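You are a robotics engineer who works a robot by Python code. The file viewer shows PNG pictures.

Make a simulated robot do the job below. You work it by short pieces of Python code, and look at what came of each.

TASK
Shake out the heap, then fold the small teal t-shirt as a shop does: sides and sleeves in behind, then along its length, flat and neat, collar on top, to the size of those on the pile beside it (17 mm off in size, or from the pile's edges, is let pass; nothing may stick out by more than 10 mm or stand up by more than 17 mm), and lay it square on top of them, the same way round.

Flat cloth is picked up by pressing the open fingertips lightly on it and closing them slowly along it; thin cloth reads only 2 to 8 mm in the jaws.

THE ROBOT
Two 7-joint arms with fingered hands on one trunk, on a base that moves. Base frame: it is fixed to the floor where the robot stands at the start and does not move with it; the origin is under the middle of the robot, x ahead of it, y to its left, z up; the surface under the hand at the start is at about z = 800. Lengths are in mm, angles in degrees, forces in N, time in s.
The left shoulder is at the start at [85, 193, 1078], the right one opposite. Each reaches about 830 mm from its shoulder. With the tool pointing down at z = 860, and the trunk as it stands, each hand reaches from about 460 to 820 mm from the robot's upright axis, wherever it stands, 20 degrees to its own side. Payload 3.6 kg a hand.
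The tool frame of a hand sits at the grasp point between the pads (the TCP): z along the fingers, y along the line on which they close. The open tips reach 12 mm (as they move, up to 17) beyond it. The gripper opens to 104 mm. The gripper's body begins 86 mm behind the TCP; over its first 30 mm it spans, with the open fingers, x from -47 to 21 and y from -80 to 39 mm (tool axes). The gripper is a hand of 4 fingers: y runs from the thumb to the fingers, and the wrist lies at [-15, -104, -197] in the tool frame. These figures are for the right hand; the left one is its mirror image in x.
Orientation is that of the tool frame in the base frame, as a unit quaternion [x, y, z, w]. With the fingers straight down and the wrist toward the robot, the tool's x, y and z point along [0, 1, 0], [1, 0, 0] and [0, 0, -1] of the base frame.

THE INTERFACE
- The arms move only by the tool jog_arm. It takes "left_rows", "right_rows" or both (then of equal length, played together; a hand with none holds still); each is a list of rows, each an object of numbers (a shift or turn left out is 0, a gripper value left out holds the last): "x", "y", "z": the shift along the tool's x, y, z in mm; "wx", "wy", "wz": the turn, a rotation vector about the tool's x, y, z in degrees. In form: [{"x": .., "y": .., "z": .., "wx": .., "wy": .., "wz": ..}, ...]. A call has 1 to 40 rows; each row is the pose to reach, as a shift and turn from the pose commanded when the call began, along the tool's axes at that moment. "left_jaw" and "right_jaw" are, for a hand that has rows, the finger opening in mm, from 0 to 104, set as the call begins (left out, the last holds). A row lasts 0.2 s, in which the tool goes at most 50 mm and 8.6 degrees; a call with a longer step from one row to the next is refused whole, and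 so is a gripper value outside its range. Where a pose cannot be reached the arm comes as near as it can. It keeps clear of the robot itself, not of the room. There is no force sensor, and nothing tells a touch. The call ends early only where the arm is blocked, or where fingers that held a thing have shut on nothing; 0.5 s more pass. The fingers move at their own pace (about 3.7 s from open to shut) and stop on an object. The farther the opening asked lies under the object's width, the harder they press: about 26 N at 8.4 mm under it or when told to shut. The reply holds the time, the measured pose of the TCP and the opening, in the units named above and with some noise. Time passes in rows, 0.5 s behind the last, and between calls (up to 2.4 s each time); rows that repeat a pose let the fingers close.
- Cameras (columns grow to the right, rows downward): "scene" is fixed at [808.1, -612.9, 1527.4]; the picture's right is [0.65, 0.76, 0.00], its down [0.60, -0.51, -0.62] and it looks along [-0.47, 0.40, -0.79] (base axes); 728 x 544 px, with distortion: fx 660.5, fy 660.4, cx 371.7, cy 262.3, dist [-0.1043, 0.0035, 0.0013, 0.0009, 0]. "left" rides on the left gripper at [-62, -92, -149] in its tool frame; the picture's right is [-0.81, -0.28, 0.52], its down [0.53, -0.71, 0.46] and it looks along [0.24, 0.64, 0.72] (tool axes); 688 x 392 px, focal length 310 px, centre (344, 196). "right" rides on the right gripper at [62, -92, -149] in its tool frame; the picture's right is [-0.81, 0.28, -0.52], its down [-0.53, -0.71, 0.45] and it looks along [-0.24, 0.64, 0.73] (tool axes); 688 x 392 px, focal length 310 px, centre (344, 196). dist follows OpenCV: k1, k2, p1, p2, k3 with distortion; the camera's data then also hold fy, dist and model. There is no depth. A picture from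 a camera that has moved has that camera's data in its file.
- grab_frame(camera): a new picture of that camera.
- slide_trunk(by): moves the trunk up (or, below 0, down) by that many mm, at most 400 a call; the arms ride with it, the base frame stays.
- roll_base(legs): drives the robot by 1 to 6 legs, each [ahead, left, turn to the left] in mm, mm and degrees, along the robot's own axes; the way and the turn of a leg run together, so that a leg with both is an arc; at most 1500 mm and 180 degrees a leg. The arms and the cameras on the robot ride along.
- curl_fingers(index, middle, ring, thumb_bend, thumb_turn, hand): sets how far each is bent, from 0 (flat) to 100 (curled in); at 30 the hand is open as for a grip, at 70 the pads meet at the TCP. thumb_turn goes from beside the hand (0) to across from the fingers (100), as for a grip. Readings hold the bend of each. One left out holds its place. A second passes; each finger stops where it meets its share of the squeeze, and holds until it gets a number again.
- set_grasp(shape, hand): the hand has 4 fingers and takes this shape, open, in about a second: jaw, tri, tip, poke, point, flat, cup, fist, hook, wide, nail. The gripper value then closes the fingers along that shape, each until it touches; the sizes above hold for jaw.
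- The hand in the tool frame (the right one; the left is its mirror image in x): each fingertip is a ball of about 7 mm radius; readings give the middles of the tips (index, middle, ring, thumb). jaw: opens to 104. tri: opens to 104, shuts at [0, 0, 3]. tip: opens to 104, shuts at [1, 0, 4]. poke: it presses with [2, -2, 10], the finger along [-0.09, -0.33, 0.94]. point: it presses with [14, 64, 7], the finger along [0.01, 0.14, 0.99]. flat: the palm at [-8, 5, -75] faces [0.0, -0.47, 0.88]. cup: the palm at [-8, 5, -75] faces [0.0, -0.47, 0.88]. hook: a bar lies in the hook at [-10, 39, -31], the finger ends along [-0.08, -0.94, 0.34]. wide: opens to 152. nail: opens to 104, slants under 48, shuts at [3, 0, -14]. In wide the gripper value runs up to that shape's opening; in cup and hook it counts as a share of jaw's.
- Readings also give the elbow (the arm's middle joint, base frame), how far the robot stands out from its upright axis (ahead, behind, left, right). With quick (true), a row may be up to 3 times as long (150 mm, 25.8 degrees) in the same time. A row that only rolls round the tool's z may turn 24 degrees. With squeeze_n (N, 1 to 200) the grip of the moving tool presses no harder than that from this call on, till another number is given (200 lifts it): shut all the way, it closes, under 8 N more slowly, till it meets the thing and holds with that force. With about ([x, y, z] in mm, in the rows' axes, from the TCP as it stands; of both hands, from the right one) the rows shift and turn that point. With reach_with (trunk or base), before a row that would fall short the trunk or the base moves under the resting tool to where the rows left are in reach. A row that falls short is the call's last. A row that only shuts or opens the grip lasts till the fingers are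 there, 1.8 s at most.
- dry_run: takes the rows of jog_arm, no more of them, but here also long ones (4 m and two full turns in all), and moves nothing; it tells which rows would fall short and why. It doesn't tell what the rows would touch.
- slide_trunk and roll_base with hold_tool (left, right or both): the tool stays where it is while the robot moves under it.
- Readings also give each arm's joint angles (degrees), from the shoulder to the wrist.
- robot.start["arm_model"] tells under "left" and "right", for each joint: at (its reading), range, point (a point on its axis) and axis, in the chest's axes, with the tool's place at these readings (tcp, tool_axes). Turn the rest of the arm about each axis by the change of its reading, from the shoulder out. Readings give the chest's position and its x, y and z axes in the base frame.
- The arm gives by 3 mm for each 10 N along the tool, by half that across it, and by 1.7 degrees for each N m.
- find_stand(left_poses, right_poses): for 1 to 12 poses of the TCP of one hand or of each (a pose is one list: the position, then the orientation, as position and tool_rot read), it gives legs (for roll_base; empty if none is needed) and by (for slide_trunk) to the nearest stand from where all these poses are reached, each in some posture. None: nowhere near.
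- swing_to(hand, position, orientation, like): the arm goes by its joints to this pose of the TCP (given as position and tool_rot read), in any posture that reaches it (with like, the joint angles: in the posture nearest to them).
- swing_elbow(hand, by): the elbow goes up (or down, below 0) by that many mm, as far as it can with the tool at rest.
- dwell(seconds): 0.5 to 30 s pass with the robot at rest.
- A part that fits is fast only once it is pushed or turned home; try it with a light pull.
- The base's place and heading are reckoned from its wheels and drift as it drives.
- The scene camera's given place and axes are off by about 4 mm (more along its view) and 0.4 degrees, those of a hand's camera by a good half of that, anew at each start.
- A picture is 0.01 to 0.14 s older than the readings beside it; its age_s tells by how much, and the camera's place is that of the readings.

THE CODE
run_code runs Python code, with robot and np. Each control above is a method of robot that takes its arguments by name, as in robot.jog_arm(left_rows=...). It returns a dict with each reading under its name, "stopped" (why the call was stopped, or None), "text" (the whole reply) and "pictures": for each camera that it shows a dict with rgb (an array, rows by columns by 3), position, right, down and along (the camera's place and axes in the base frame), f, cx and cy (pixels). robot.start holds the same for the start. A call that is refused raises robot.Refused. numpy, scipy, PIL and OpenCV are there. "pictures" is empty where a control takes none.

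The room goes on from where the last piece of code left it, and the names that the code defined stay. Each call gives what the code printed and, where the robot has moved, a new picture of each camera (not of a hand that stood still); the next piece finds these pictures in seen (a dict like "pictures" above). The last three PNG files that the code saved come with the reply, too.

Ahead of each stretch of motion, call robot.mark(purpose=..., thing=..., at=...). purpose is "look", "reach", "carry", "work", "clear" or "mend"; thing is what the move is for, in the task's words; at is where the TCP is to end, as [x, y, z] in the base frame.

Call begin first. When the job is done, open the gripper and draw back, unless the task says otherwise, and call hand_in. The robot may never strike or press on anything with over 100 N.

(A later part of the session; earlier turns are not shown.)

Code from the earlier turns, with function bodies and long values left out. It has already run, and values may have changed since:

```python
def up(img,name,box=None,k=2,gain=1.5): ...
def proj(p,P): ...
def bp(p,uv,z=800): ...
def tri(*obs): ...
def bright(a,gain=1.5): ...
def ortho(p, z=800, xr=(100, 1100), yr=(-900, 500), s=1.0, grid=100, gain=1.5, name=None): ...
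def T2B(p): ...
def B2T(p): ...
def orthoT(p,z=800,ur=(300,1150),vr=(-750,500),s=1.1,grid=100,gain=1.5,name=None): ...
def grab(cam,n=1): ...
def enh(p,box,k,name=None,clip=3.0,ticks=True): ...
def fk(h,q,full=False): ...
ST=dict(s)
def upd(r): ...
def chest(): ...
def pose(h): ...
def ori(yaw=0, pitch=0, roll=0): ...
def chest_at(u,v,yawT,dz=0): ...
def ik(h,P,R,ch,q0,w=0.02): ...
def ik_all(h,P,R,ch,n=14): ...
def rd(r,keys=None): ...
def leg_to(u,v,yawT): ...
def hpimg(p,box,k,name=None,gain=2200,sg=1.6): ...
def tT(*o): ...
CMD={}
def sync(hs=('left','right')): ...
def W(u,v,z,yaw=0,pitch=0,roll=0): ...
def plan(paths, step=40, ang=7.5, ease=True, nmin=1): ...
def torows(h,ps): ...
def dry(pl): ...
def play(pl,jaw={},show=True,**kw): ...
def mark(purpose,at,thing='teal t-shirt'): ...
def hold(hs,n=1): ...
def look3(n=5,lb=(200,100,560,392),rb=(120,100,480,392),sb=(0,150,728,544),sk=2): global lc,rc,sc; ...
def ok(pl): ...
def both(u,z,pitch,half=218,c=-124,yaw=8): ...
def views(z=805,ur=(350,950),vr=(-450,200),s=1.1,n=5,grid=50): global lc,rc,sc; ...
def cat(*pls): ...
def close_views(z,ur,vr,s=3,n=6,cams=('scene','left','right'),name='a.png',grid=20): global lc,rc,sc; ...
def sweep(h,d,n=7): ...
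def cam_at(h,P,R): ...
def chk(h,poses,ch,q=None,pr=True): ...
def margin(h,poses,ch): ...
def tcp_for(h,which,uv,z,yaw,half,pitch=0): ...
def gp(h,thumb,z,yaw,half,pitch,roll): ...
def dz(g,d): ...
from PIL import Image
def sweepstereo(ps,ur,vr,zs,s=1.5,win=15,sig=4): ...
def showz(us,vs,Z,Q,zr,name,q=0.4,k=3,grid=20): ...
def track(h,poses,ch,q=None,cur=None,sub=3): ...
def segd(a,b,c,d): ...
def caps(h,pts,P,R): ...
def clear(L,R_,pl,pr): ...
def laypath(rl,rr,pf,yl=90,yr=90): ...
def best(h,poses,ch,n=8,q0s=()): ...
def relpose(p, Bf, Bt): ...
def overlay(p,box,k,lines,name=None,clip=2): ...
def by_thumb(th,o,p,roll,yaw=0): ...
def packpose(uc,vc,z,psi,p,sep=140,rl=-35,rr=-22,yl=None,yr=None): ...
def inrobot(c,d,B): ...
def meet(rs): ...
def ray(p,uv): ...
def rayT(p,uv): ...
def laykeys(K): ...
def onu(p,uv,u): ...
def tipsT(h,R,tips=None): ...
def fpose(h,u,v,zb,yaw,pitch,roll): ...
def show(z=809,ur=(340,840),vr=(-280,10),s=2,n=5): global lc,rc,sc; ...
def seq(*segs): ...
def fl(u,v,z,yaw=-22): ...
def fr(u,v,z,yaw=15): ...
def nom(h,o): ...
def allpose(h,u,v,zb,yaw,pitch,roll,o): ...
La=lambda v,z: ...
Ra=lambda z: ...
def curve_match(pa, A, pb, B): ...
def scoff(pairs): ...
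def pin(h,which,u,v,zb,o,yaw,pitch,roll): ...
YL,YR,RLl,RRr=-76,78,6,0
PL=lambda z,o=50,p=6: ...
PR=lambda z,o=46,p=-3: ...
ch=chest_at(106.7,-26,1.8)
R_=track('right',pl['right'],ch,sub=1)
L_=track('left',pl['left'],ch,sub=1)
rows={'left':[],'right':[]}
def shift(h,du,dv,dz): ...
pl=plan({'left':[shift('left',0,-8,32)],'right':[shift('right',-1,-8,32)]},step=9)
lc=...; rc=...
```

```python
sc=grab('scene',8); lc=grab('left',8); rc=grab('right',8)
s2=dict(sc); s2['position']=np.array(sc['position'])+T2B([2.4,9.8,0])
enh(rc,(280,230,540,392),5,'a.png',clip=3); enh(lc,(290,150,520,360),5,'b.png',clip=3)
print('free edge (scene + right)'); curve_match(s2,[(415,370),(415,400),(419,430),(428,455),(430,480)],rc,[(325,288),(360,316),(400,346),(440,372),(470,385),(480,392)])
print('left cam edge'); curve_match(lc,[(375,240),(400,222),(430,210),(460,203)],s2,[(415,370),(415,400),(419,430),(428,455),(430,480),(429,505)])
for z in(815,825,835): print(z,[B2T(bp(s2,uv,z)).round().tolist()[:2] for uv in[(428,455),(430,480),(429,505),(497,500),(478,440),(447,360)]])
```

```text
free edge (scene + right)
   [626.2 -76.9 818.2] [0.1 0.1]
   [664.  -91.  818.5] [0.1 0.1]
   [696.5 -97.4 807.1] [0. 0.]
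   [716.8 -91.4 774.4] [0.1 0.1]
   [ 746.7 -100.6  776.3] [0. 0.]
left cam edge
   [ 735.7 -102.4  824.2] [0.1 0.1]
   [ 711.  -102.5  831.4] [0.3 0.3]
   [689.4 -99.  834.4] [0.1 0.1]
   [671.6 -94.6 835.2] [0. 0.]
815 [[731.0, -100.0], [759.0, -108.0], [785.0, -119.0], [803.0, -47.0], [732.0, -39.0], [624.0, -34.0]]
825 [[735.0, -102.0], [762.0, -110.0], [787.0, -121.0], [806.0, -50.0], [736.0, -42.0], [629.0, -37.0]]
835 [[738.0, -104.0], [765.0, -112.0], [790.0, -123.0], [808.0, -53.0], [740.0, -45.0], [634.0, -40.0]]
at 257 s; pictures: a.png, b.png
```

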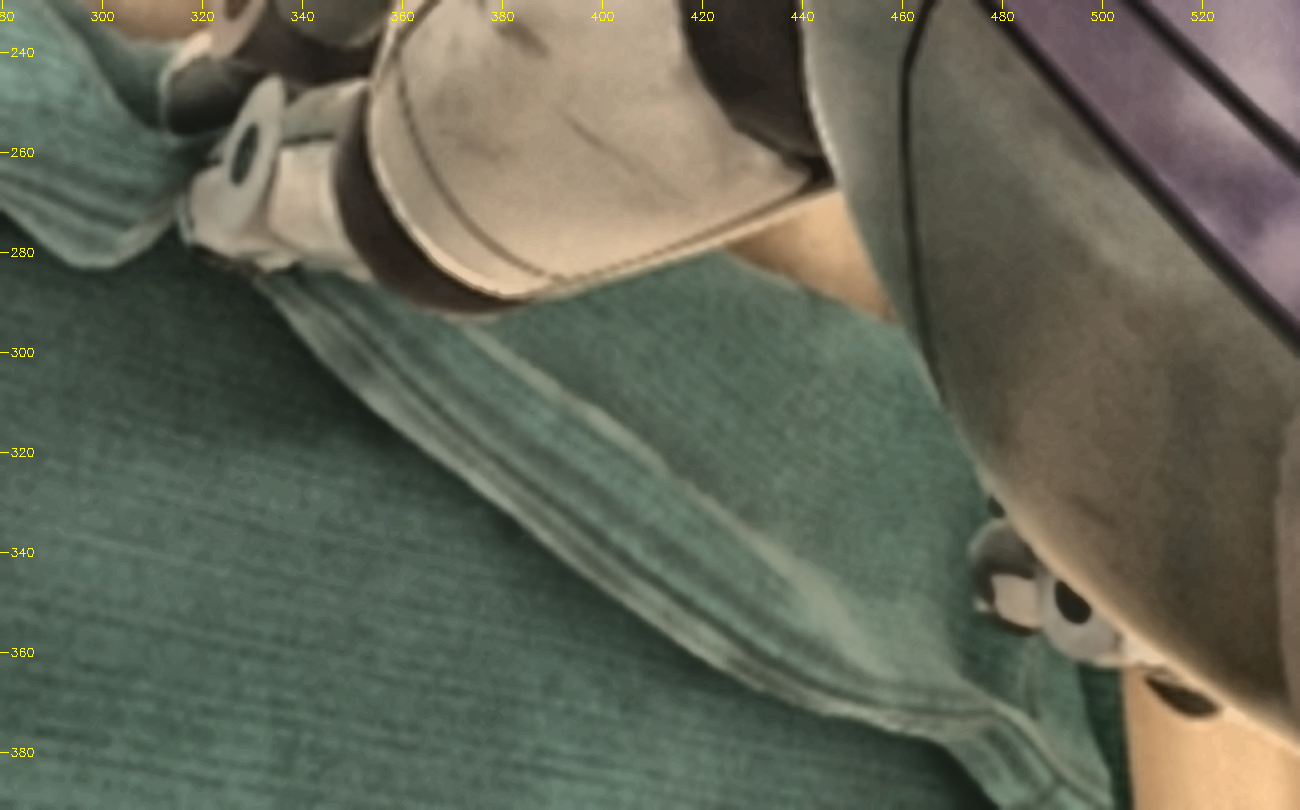

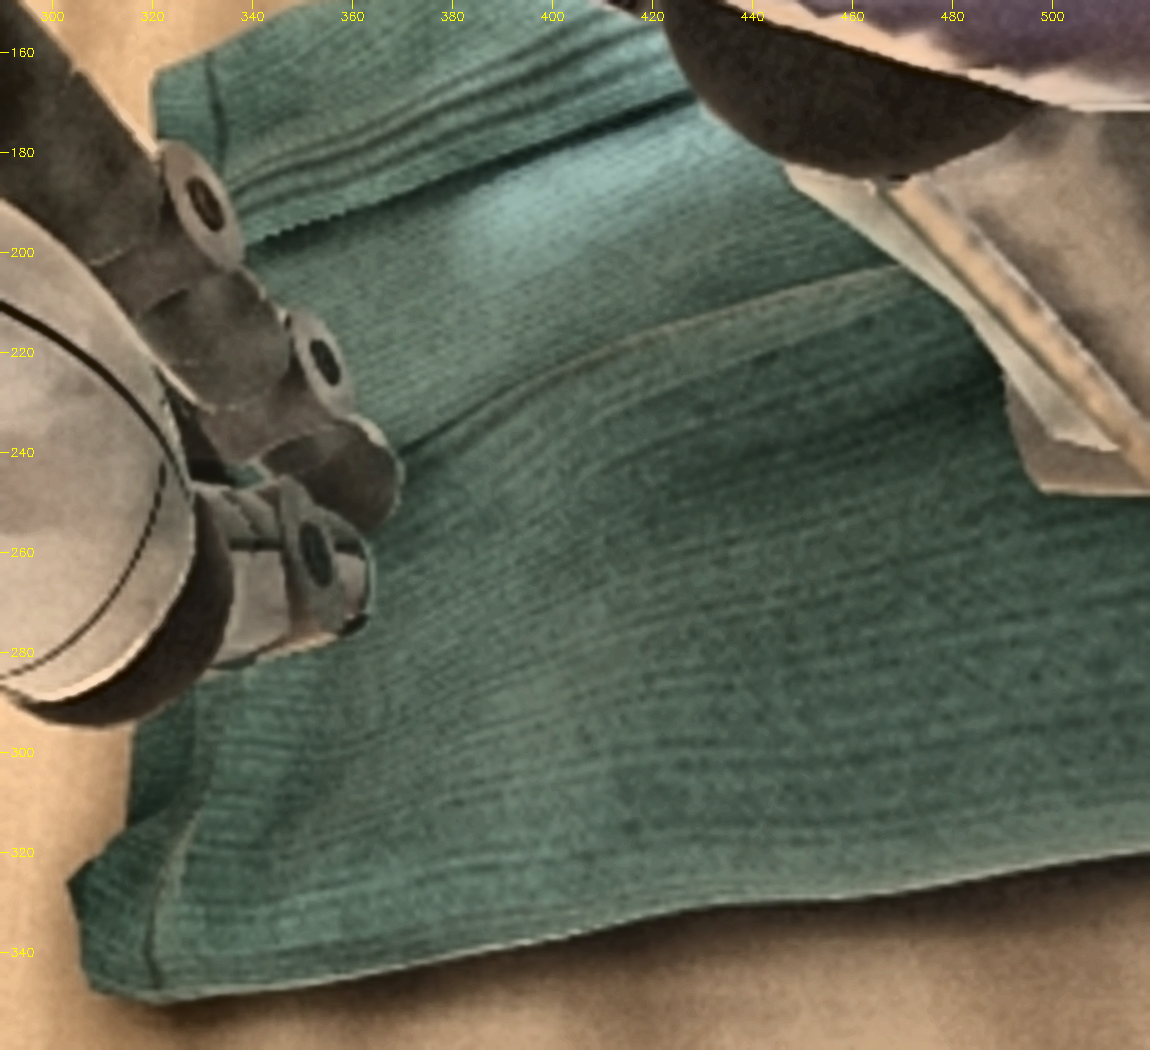

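```python
import inspect
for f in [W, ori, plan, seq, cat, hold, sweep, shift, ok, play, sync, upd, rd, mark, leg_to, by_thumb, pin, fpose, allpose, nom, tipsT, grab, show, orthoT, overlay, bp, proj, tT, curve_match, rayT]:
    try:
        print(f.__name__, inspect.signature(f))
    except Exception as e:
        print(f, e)
grab('scene',4); grab('left',3); grab('right',3)
print(CMD, ST)
```

```text
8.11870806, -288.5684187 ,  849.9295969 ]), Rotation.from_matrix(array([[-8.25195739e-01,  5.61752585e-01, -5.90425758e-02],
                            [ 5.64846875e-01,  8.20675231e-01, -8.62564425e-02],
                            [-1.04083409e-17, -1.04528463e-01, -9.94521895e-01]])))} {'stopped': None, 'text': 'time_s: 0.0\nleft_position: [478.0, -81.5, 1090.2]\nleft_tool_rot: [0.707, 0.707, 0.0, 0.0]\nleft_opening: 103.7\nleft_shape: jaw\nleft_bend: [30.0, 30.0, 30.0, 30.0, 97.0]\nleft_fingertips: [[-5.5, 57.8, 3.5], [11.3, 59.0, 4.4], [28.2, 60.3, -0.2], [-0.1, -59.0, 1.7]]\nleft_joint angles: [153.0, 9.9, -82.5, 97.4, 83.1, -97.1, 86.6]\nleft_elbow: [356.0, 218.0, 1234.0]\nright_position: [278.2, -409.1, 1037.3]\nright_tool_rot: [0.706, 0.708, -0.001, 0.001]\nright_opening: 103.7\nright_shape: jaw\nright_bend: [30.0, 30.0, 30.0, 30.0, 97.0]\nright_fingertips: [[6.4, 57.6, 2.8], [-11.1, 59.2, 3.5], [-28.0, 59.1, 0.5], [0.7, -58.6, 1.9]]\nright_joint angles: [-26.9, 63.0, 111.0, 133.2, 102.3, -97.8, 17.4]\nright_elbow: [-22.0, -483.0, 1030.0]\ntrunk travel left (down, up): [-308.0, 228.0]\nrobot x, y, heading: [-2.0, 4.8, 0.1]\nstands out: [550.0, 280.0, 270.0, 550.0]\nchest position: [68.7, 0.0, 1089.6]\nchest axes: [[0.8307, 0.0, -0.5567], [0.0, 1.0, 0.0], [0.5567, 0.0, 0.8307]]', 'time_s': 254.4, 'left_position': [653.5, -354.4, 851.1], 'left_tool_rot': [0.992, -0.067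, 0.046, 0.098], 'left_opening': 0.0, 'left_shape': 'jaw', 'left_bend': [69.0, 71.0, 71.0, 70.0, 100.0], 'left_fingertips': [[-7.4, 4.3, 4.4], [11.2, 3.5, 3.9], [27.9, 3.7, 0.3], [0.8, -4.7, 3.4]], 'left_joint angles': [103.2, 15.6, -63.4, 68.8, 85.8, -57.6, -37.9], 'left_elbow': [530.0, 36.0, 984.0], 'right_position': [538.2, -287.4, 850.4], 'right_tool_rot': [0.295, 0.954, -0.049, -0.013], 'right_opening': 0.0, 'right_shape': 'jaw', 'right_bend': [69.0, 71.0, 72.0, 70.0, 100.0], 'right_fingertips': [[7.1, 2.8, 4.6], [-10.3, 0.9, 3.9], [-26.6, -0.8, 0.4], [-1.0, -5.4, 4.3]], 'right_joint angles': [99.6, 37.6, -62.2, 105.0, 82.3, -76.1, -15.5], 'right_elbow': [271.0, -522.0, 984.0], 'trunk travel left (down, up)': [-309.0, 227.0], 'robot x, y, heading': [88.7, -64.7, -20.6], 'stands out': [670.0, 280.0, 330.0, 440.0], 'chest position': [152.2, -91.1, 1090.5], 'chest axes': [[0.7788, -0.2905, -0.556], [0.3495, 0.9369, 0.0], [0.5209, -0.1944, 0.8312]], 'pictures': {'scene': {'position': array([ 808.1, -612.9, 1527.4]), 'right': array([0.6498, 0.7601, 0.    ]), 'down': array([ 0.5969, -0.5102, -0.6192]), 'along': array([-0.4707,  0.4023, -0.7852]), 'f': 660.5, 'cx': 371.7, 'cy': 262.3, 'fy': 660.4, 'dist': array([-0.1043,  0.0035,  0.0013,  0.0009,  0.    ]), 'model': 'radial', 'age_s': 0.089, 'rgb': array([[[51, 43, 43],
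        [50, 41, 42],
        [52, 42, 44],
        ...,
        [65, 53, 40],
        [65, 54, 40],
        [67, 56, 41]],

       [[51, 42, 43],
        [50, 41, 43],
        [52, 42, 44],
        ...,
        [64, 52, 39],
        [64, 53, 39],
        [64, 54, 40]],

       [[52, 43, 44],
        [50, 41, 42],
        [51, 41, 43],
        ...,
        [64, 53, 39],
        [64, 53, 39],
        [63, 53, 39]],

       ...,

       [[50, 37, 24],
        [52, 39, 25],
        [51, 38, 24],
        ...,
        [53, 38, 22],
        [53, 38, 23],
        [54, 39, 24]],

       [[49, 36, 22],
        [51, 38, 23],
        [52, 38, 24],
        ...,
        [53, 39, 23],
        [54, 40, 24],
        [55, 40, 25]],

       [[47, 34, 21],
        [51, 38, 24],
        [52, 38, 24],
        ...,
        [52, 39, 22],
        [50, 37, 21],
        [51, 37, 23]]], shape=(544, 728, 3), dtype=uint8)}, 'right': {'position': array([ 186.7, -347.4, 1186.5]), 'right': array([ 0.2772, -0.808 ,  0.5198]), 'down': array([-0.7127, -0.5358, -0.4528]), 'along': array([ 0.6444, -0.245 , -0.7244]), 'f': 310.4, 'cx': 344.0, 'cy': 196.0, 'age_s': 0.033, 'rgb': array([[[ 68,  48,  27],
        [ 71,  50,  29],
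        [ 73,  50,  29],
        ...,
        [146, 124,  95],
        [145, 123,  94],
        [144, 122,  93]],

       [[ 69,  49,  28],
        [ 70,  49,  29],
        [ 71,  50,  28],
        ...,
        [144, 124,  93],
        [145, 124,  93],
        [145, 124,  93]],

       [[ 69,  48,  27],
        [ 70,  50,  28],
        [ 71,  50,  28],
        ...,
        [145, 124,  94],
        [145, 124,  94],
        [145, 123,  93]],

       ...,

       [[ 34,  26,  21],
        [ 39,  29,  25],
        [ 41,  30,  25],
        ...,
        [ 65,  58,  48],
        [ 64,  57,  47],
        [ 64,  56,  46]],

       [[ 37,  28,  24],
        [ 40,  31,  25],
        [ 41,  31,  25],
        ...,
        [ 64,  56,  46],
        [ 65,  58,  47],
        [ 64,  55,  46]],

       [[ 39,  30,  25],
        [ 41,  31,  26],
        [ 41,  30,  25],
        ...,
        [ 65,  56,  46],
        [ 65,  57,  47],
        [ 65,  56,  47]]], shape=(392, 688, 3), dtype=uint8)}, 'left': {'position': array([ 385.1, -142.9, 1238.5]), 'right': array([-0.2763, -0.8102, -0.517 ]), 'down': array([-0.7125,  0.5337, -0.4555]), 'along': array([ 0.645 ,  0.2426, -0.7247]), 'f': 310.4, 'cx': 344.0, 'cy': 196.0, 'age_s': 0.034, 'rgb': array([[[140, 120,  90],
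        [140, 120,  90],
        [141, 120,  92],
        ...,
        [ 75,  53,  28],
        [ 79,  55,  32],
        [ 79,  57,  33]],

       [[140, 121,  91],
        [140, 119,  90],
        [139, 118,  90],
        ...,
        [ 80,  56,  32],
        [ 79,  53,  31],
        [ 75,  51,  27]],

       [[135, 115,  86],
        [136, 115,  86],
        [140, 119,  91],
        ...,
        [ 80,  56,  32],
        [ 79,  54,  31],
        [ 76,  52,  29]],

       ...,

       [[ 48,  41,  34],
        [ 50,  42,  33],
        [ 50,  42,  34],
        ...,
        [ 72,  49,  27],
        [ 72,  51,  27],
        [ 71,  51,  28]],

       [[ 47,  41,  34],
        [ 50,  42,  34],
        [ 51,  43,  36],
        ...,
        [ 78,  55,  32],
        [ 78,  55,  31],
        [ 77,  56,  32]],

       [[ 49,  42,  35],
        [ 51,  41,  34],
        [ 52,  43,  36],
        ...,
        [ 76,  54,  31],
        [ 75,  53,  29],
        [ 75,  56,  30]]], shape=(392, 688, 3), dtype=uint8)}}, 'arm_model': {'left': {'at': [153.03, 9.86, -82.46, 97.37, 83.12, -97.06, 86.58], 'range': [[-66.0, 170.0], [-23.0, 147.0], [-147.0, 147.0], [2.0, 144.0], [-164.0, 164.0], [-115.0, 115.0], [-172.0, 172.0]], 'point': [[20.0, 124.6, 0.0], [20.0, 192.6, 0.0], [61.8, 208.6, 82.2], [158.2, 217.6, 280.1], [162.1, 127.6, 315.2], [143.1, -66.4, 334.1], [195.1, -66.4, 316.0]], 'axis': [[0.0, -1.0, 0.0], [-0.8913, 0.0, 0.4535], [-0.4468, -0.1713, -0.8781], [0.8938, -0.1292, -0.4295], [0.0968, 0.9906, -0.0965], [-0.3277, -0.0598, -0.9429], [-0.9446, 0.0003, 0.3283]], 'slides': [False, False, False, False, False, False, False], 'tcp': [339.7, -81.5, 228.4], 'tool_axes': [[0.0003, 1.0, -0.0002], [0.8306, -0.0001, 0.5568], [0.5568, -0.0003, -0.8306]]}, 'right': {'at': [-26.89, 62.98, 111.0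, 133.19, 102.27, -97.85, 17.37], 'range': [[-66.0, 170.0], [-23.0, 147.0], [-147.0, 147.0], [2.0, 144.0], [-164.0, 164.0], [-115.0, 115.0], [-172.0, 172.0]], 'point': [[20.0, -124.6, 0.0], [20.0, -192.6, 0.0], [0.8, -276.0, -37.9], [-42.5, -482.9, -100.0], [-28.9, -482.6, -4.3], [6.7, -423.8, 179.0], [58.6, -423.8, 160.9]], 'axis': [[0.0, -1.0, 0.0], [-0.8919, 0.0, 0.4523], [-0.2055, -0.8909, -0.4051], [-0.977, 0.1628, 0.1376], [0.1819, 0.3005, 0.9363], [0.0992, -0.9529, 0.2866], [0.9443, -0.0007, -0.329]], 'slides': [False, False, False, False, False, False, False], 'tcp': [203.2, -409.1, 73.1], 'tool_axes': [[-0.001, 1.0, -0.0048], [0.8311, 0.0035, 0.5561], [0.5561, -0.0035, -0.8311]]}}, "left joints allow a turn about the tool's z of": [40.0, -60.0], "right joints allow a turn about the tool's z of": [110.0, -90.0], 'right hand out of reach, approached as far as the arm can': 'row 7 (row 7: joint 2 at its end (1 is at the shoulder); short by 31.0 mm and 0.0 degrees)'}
at 258 s; pictures: none, as the robot has not moved
```

```python
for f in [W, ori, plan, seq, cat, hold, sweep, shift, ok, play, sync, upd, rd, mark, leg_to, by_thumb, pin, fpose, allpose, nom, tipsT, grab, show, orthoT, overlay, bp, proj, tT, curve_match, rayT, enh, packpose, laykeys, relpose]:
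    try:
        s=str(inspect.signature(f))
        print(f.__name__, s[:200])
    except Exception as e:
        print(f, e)
from PIL import Image
print(type(sc), sc.keys())
Image.fromarray(sc['rgb'].astype(np.uint8)).resize((1456,1088),Image.LANCZOS).save('s.png')
Image.fromarray(lc['rgb'].astype(np.uint8)).resize((1376,784),Image.LANCZOS).save('l.png')
Image.fromarray(rc['rgb'].astype(np.uint8)).resize((1376,784),Image.LANCZOS).save('r.png')
```

```text
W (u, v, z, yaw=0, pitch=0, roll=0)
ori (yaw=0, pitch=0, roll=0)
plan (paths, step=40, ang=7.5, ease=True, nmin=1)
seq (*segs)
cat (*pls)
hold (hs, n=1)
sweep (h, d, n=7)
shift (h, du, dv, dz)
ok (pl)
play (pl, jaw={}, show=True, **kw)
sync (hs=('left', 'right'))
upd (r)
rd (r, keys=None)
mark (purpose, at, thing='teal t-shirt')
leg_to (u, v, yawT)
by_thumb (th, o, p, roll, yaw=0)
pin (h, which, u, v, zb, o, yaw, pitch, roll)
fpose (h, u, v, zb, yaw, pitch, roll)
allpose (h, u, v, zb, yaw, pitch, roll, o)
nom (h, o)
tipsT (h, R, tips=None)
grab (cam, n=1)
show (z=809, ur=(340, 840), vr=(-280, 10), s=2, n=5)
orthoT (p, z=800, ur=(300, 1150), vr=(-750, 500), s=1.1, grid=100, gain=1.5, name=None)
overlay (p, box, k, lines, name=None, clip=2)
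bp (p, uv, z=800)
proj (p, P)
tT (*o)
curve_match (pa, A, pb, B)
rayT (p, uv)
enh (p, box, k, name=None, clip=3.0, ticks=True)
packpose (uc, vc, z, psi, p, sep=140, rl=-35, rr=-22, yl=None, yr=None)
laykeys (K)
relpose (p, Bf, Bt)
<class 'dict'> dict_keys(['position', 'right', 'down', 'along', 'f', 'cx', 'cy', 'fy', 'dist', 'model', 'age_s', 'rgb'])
at 258 s; pictures: s.png, l.png, r.png
```

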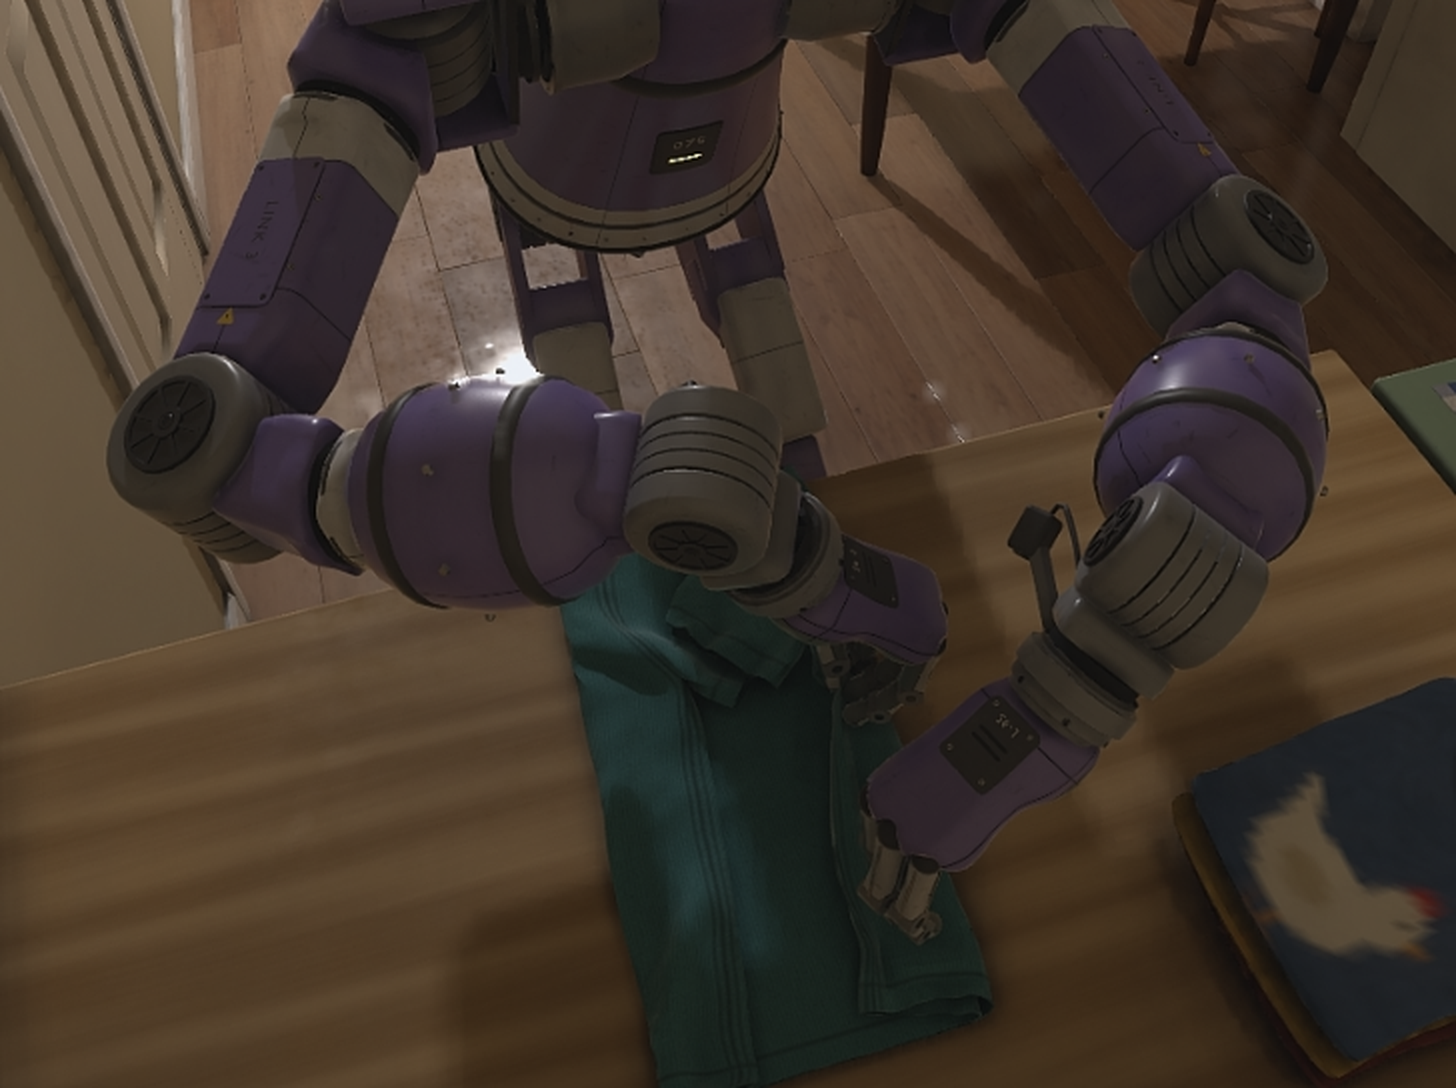

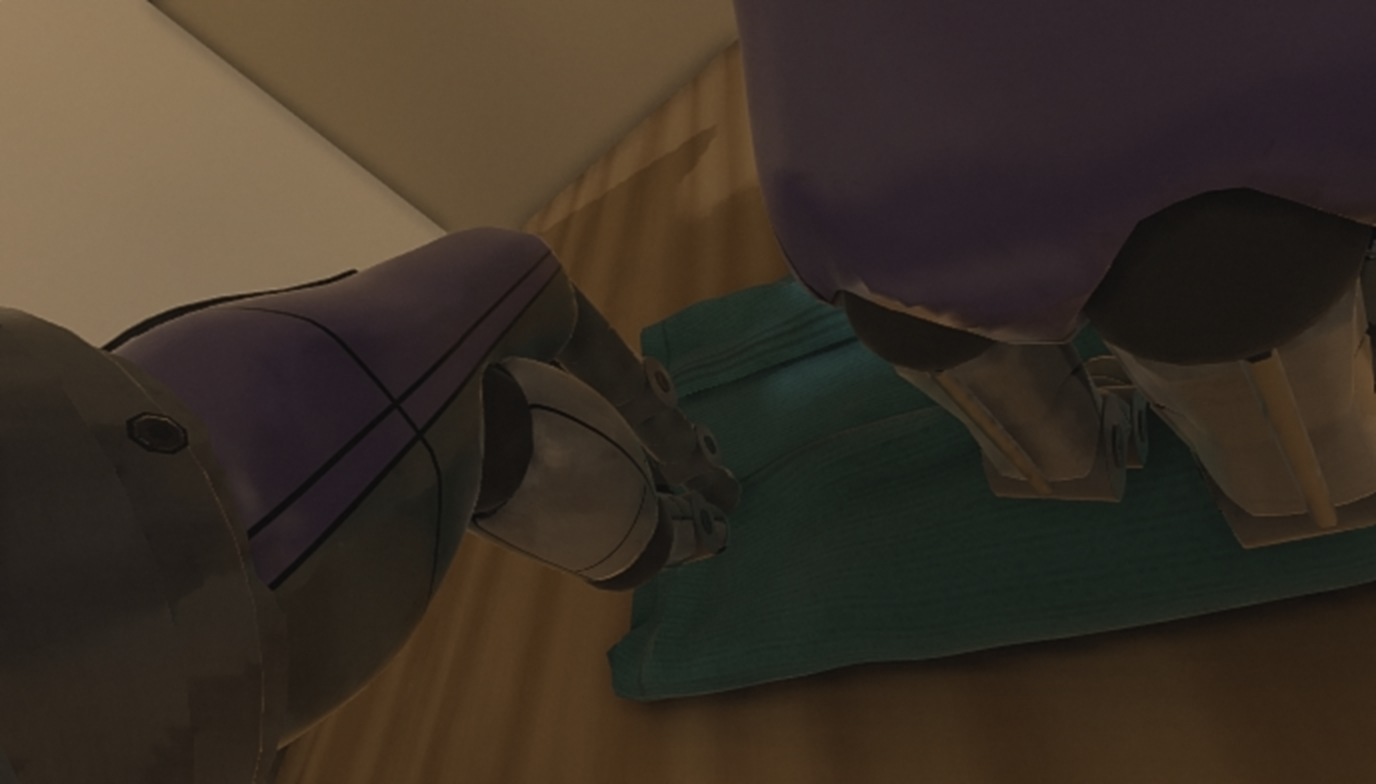

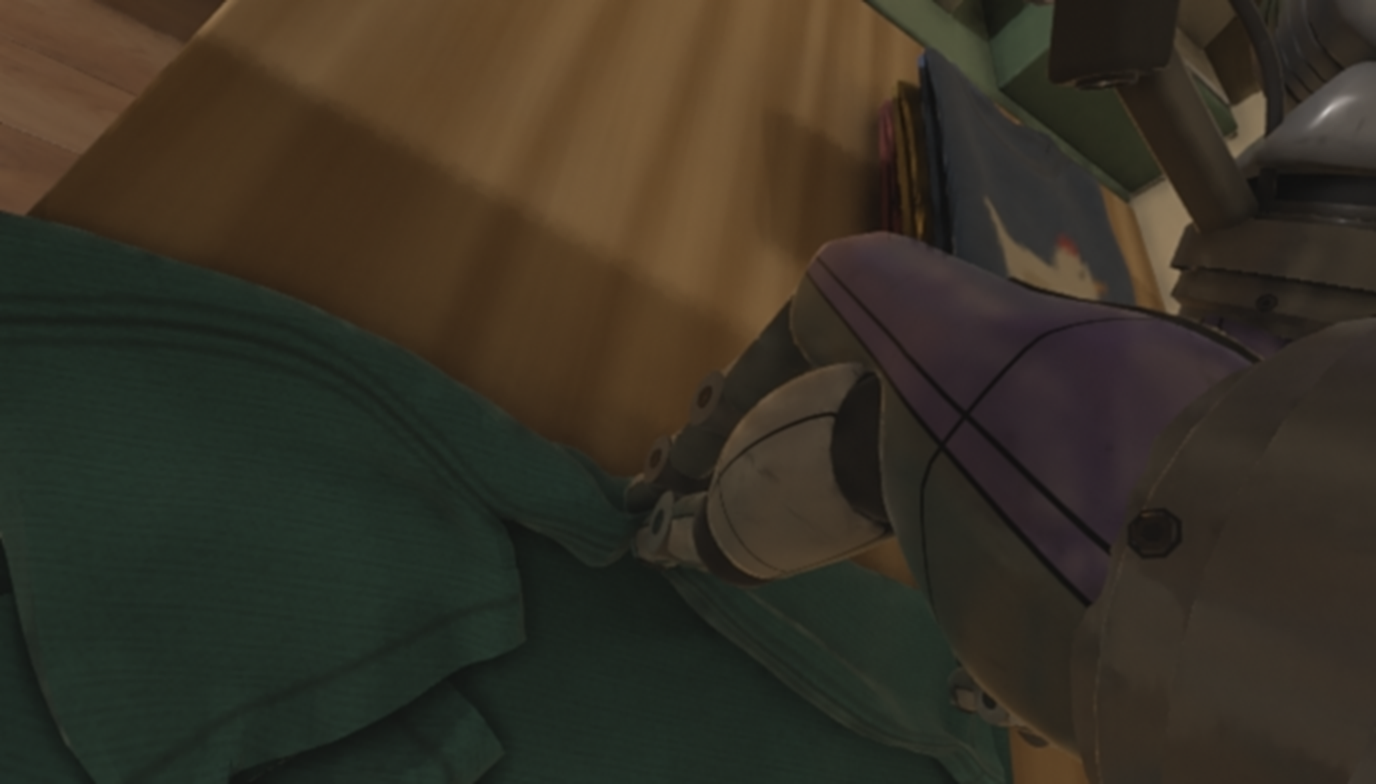

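```python
show()
```

```text
at 258 s; pictures: a.png
```

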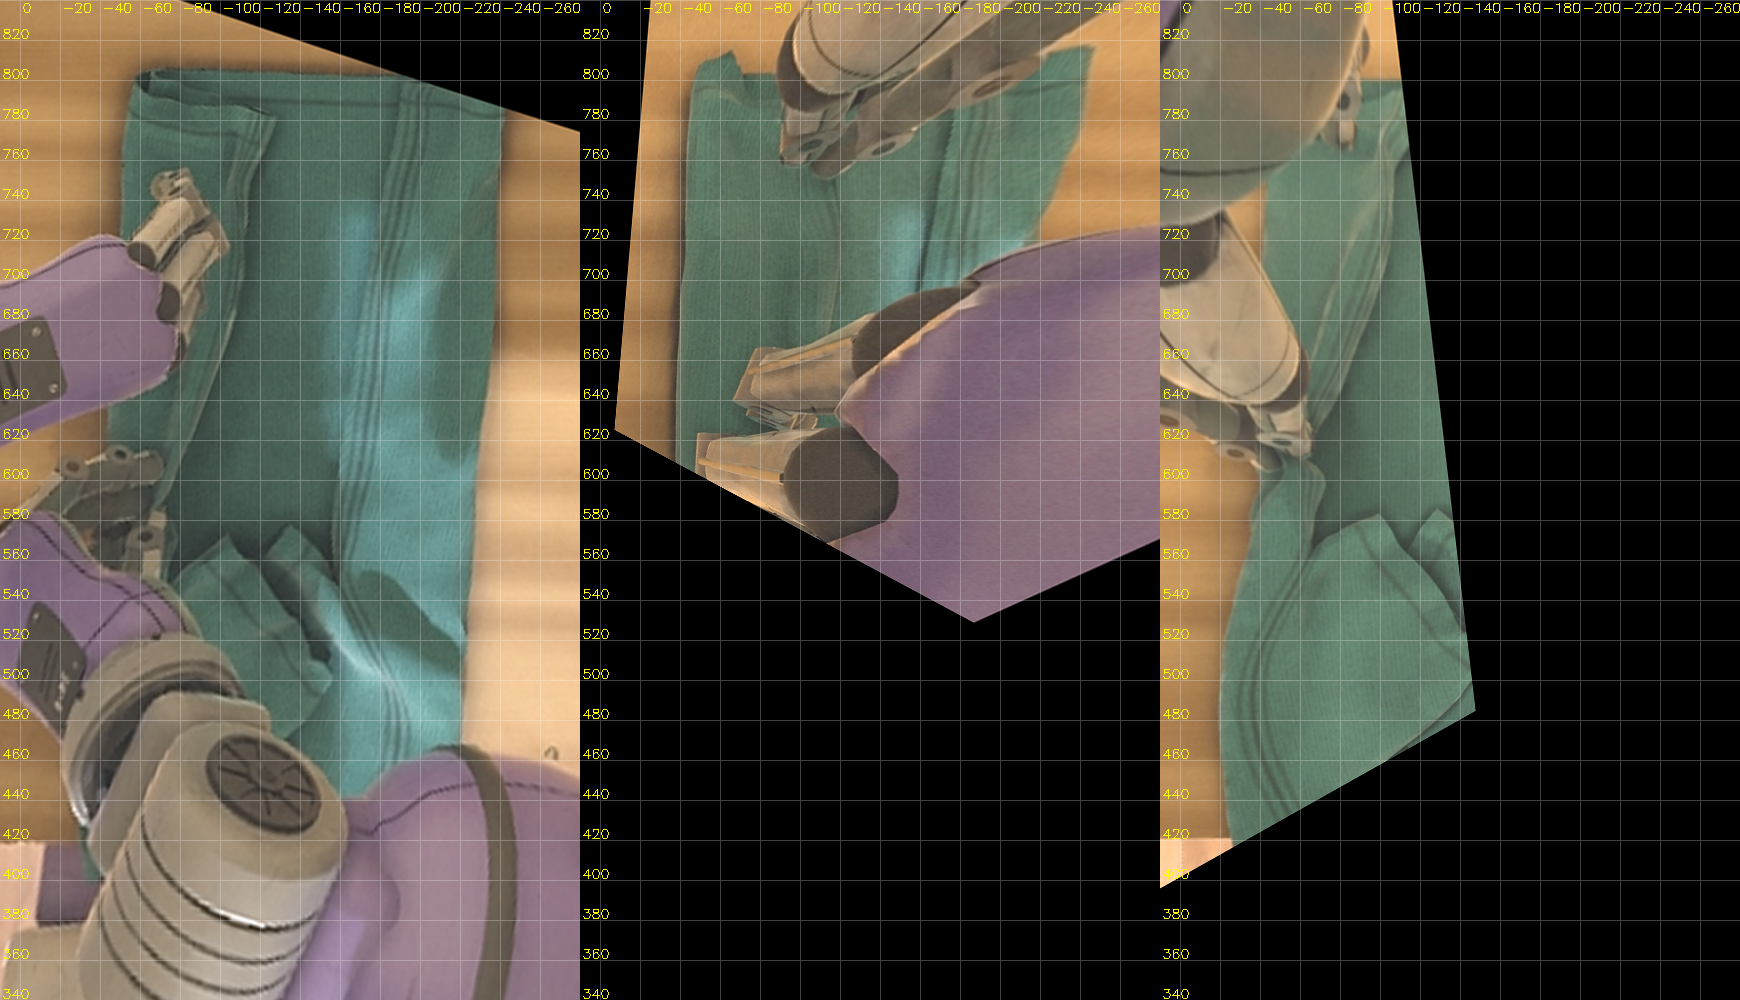

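```python
mark('mend',T2B([607,-60,878]))
pl=plan({'right':[W(607,-60,878,78,-4,0)],'left':[W(750,-98,872,-80,0,6)]},step=9,ang=4,nmin=5)
pl=cat(pl,{h:[pl[h][-1]]*2 for h in pl})
if ok(pl):
    play(pl,{'left':56})
    show()
    Image.fromarray(rc['rgb'].astype(np.uint8)).resize((1376,784),Image.LANCZOS).save('r.png')
    enh(sc,(380,300,530,540),5,'s.png')
```

```text
dry 7 rows: every row is in reach
t 259.5 stopped None
left T [749.9 -97.9 872.3] ypr [-79.9   0.1   6.1] open 54.7 q [112.   4. -66.  52.  86. -68. -42.] elb [ 495.  174. 1029.]
right T [606.4 -58.8 878.1] ypr [77.9 -4.1 -0.1] open 0.0 q [101.  38. -60. 106.  85. -78. -15.] elb [ 452. -380.  993.]
base T [106.7 -26. ] 1.8 chest [ 175.  -26. 1090.] [0.7787, -0.2906, -0.556]
NOTE ['time_s: 259.5', 'left_position: [656.1, -376.2, 872.3]', 'left_tool_rot: [0.993, -0.107, 0.053, 0.007]', 'left_opening: 54.7', 'left_shape: jaw', 'left_bend: [48.0, 48.0, 49.0, 50.0, 100.0]', 'left_fingertips: [[-5.7, 34.8, 4.2], [10.8, 35.5, 4.2], [27.8, 35.6, -0.3], [0.0, -35.9, 3.4]]', 'left_joint angles: [112.4, 4.3, -66.3, 52.4, 86.1, -68.0, -42.3]', 'left_elbow: [524.0, -28.0, 1029.0]', 'right_position: [538.3, -285.4, 878.1]', 'right_tool_rot: [0.296, 0.955, -0.034, -0.01]', 'right_opening: 0.0', 'right_shape: jaw', 'right_bend: [70.0, 71.0, 72.0, 70.0, 100.0]', 'right_fingertips: [[7.8, 3.1, 3.6], [-8.1, 1.8, 4.9], [-26.6, -0.8, 0.4], [0.6, -6.2, 3.8]]', 'right_joint angles: [101.3, 37.8, -59.9, 105.7, 84.9, -77.5, -14.7]', 'right_elbow: [273.0, -524.0, 993.0]', "left joints allow a turn about the tool's z of: [20.0, -40.0]", "right joints allow a turn about the tool's z of: [110.0, -70.0]", 'trunk travel left (down, up): [-309.0, 227.0]', 'robot x, y, heading: [88.7, -64.7, -20.6]', 'stands out: [680.0, 280.0, 270.0, 440.0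]', 'chest position: [152.2, -91.0, 1090.5]', 'chest axes: [[0.7787, -0.2906, -0.556], [0.3495, 0.9369, -0.0001], [0.521, -0.1943, 0.8312]]']
at 260 s; pictures: scene, right, left, a.png, r.png, s.png
```

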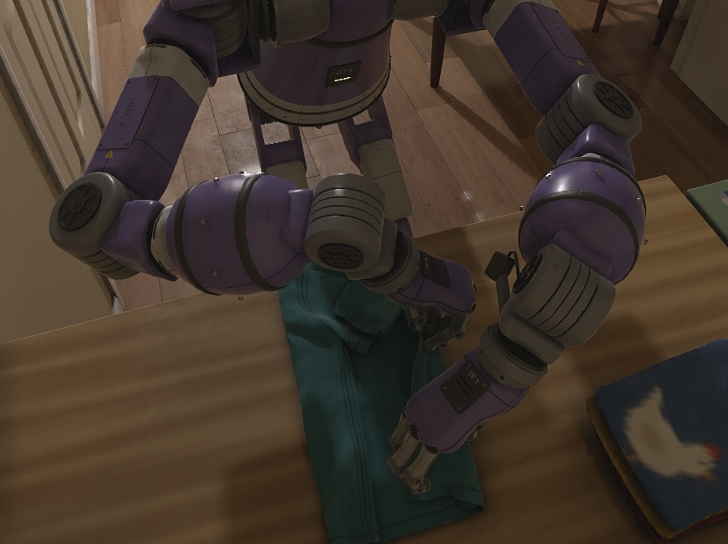

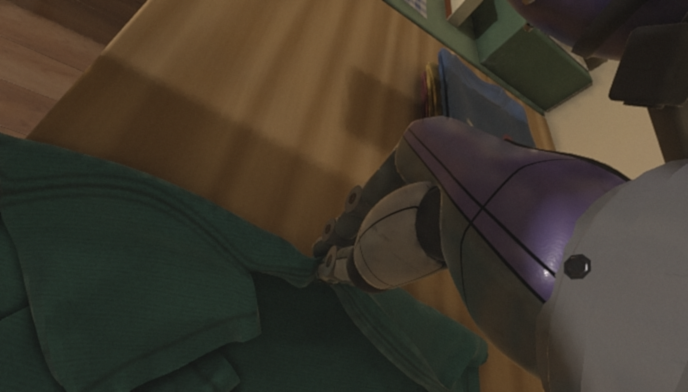

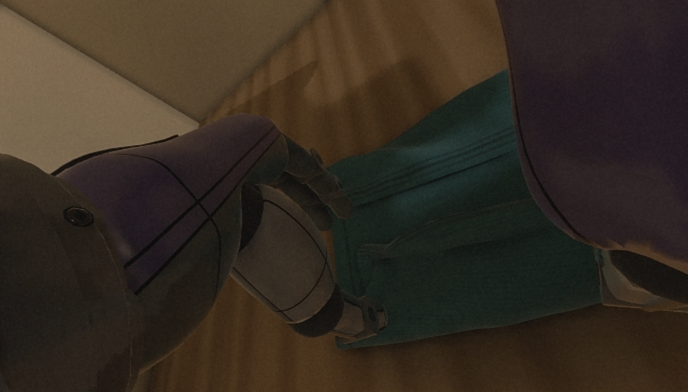

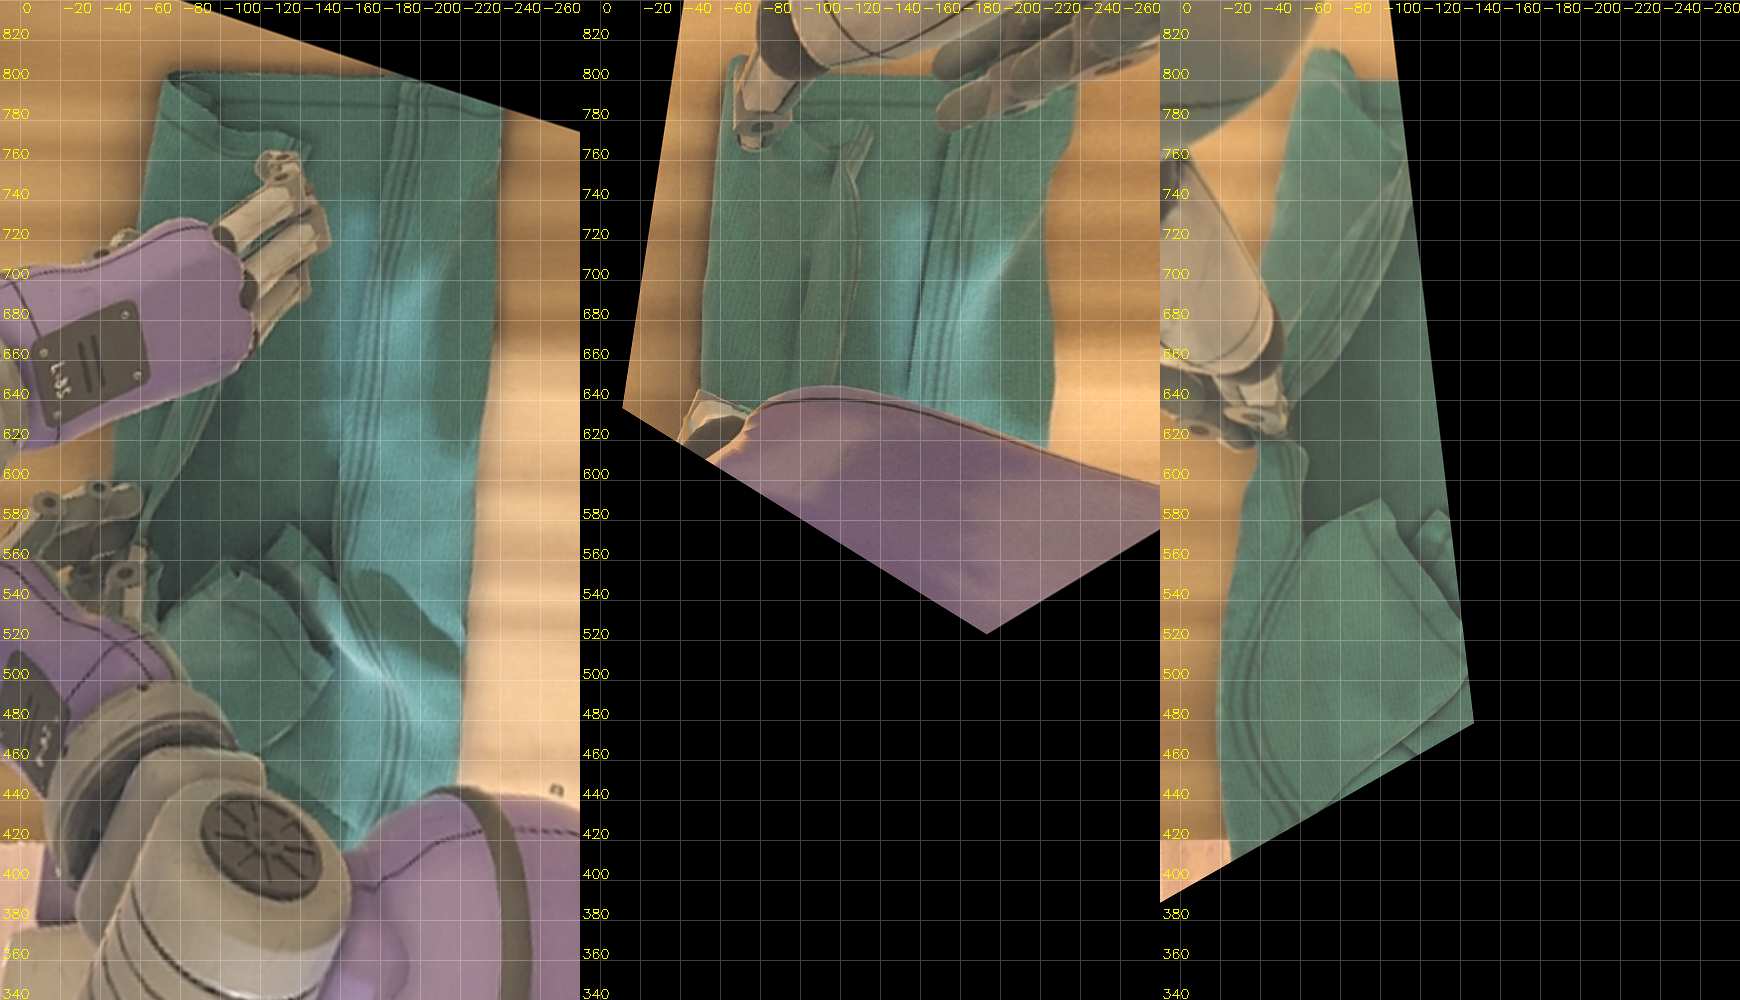

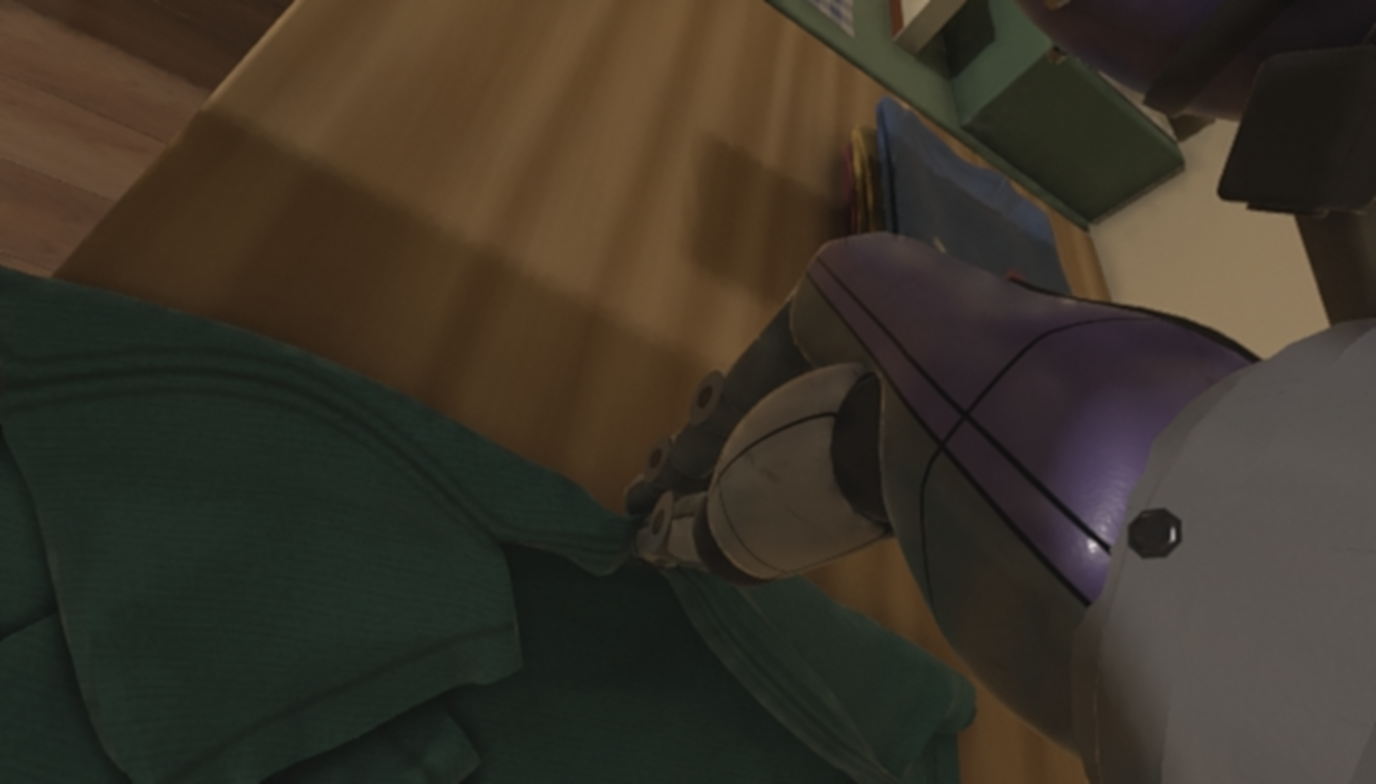

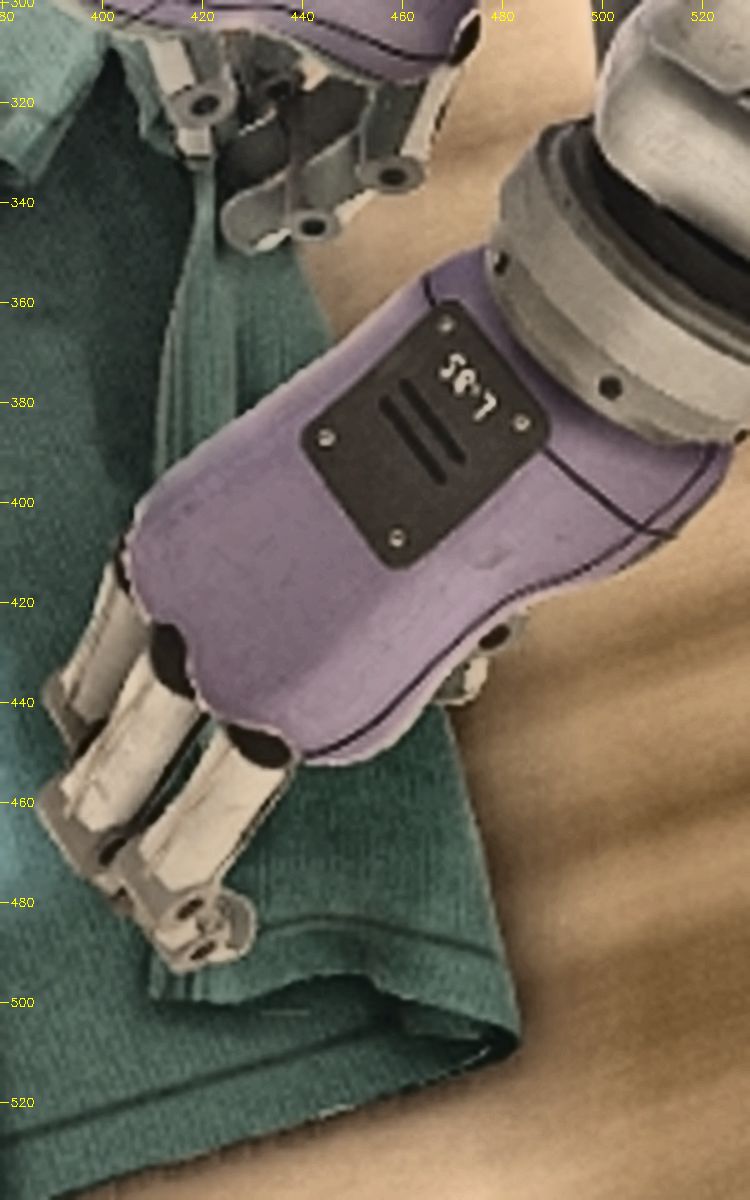

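```python
s=robot.start
print({h:B2T(CMD[h][0]).round(1) for h in CMD}, ST['time_s'])
show()
enh(lc,(320,150,620,360),5,'l.png')
enh(rc,(300,250,520,392),6,'r.png')
```

```text
{'left': array([750., -98., 872.]), 'right': array([607., -60., 878.])} 259.5
at 260 s; pictures: a.png, l.png, r.png
```

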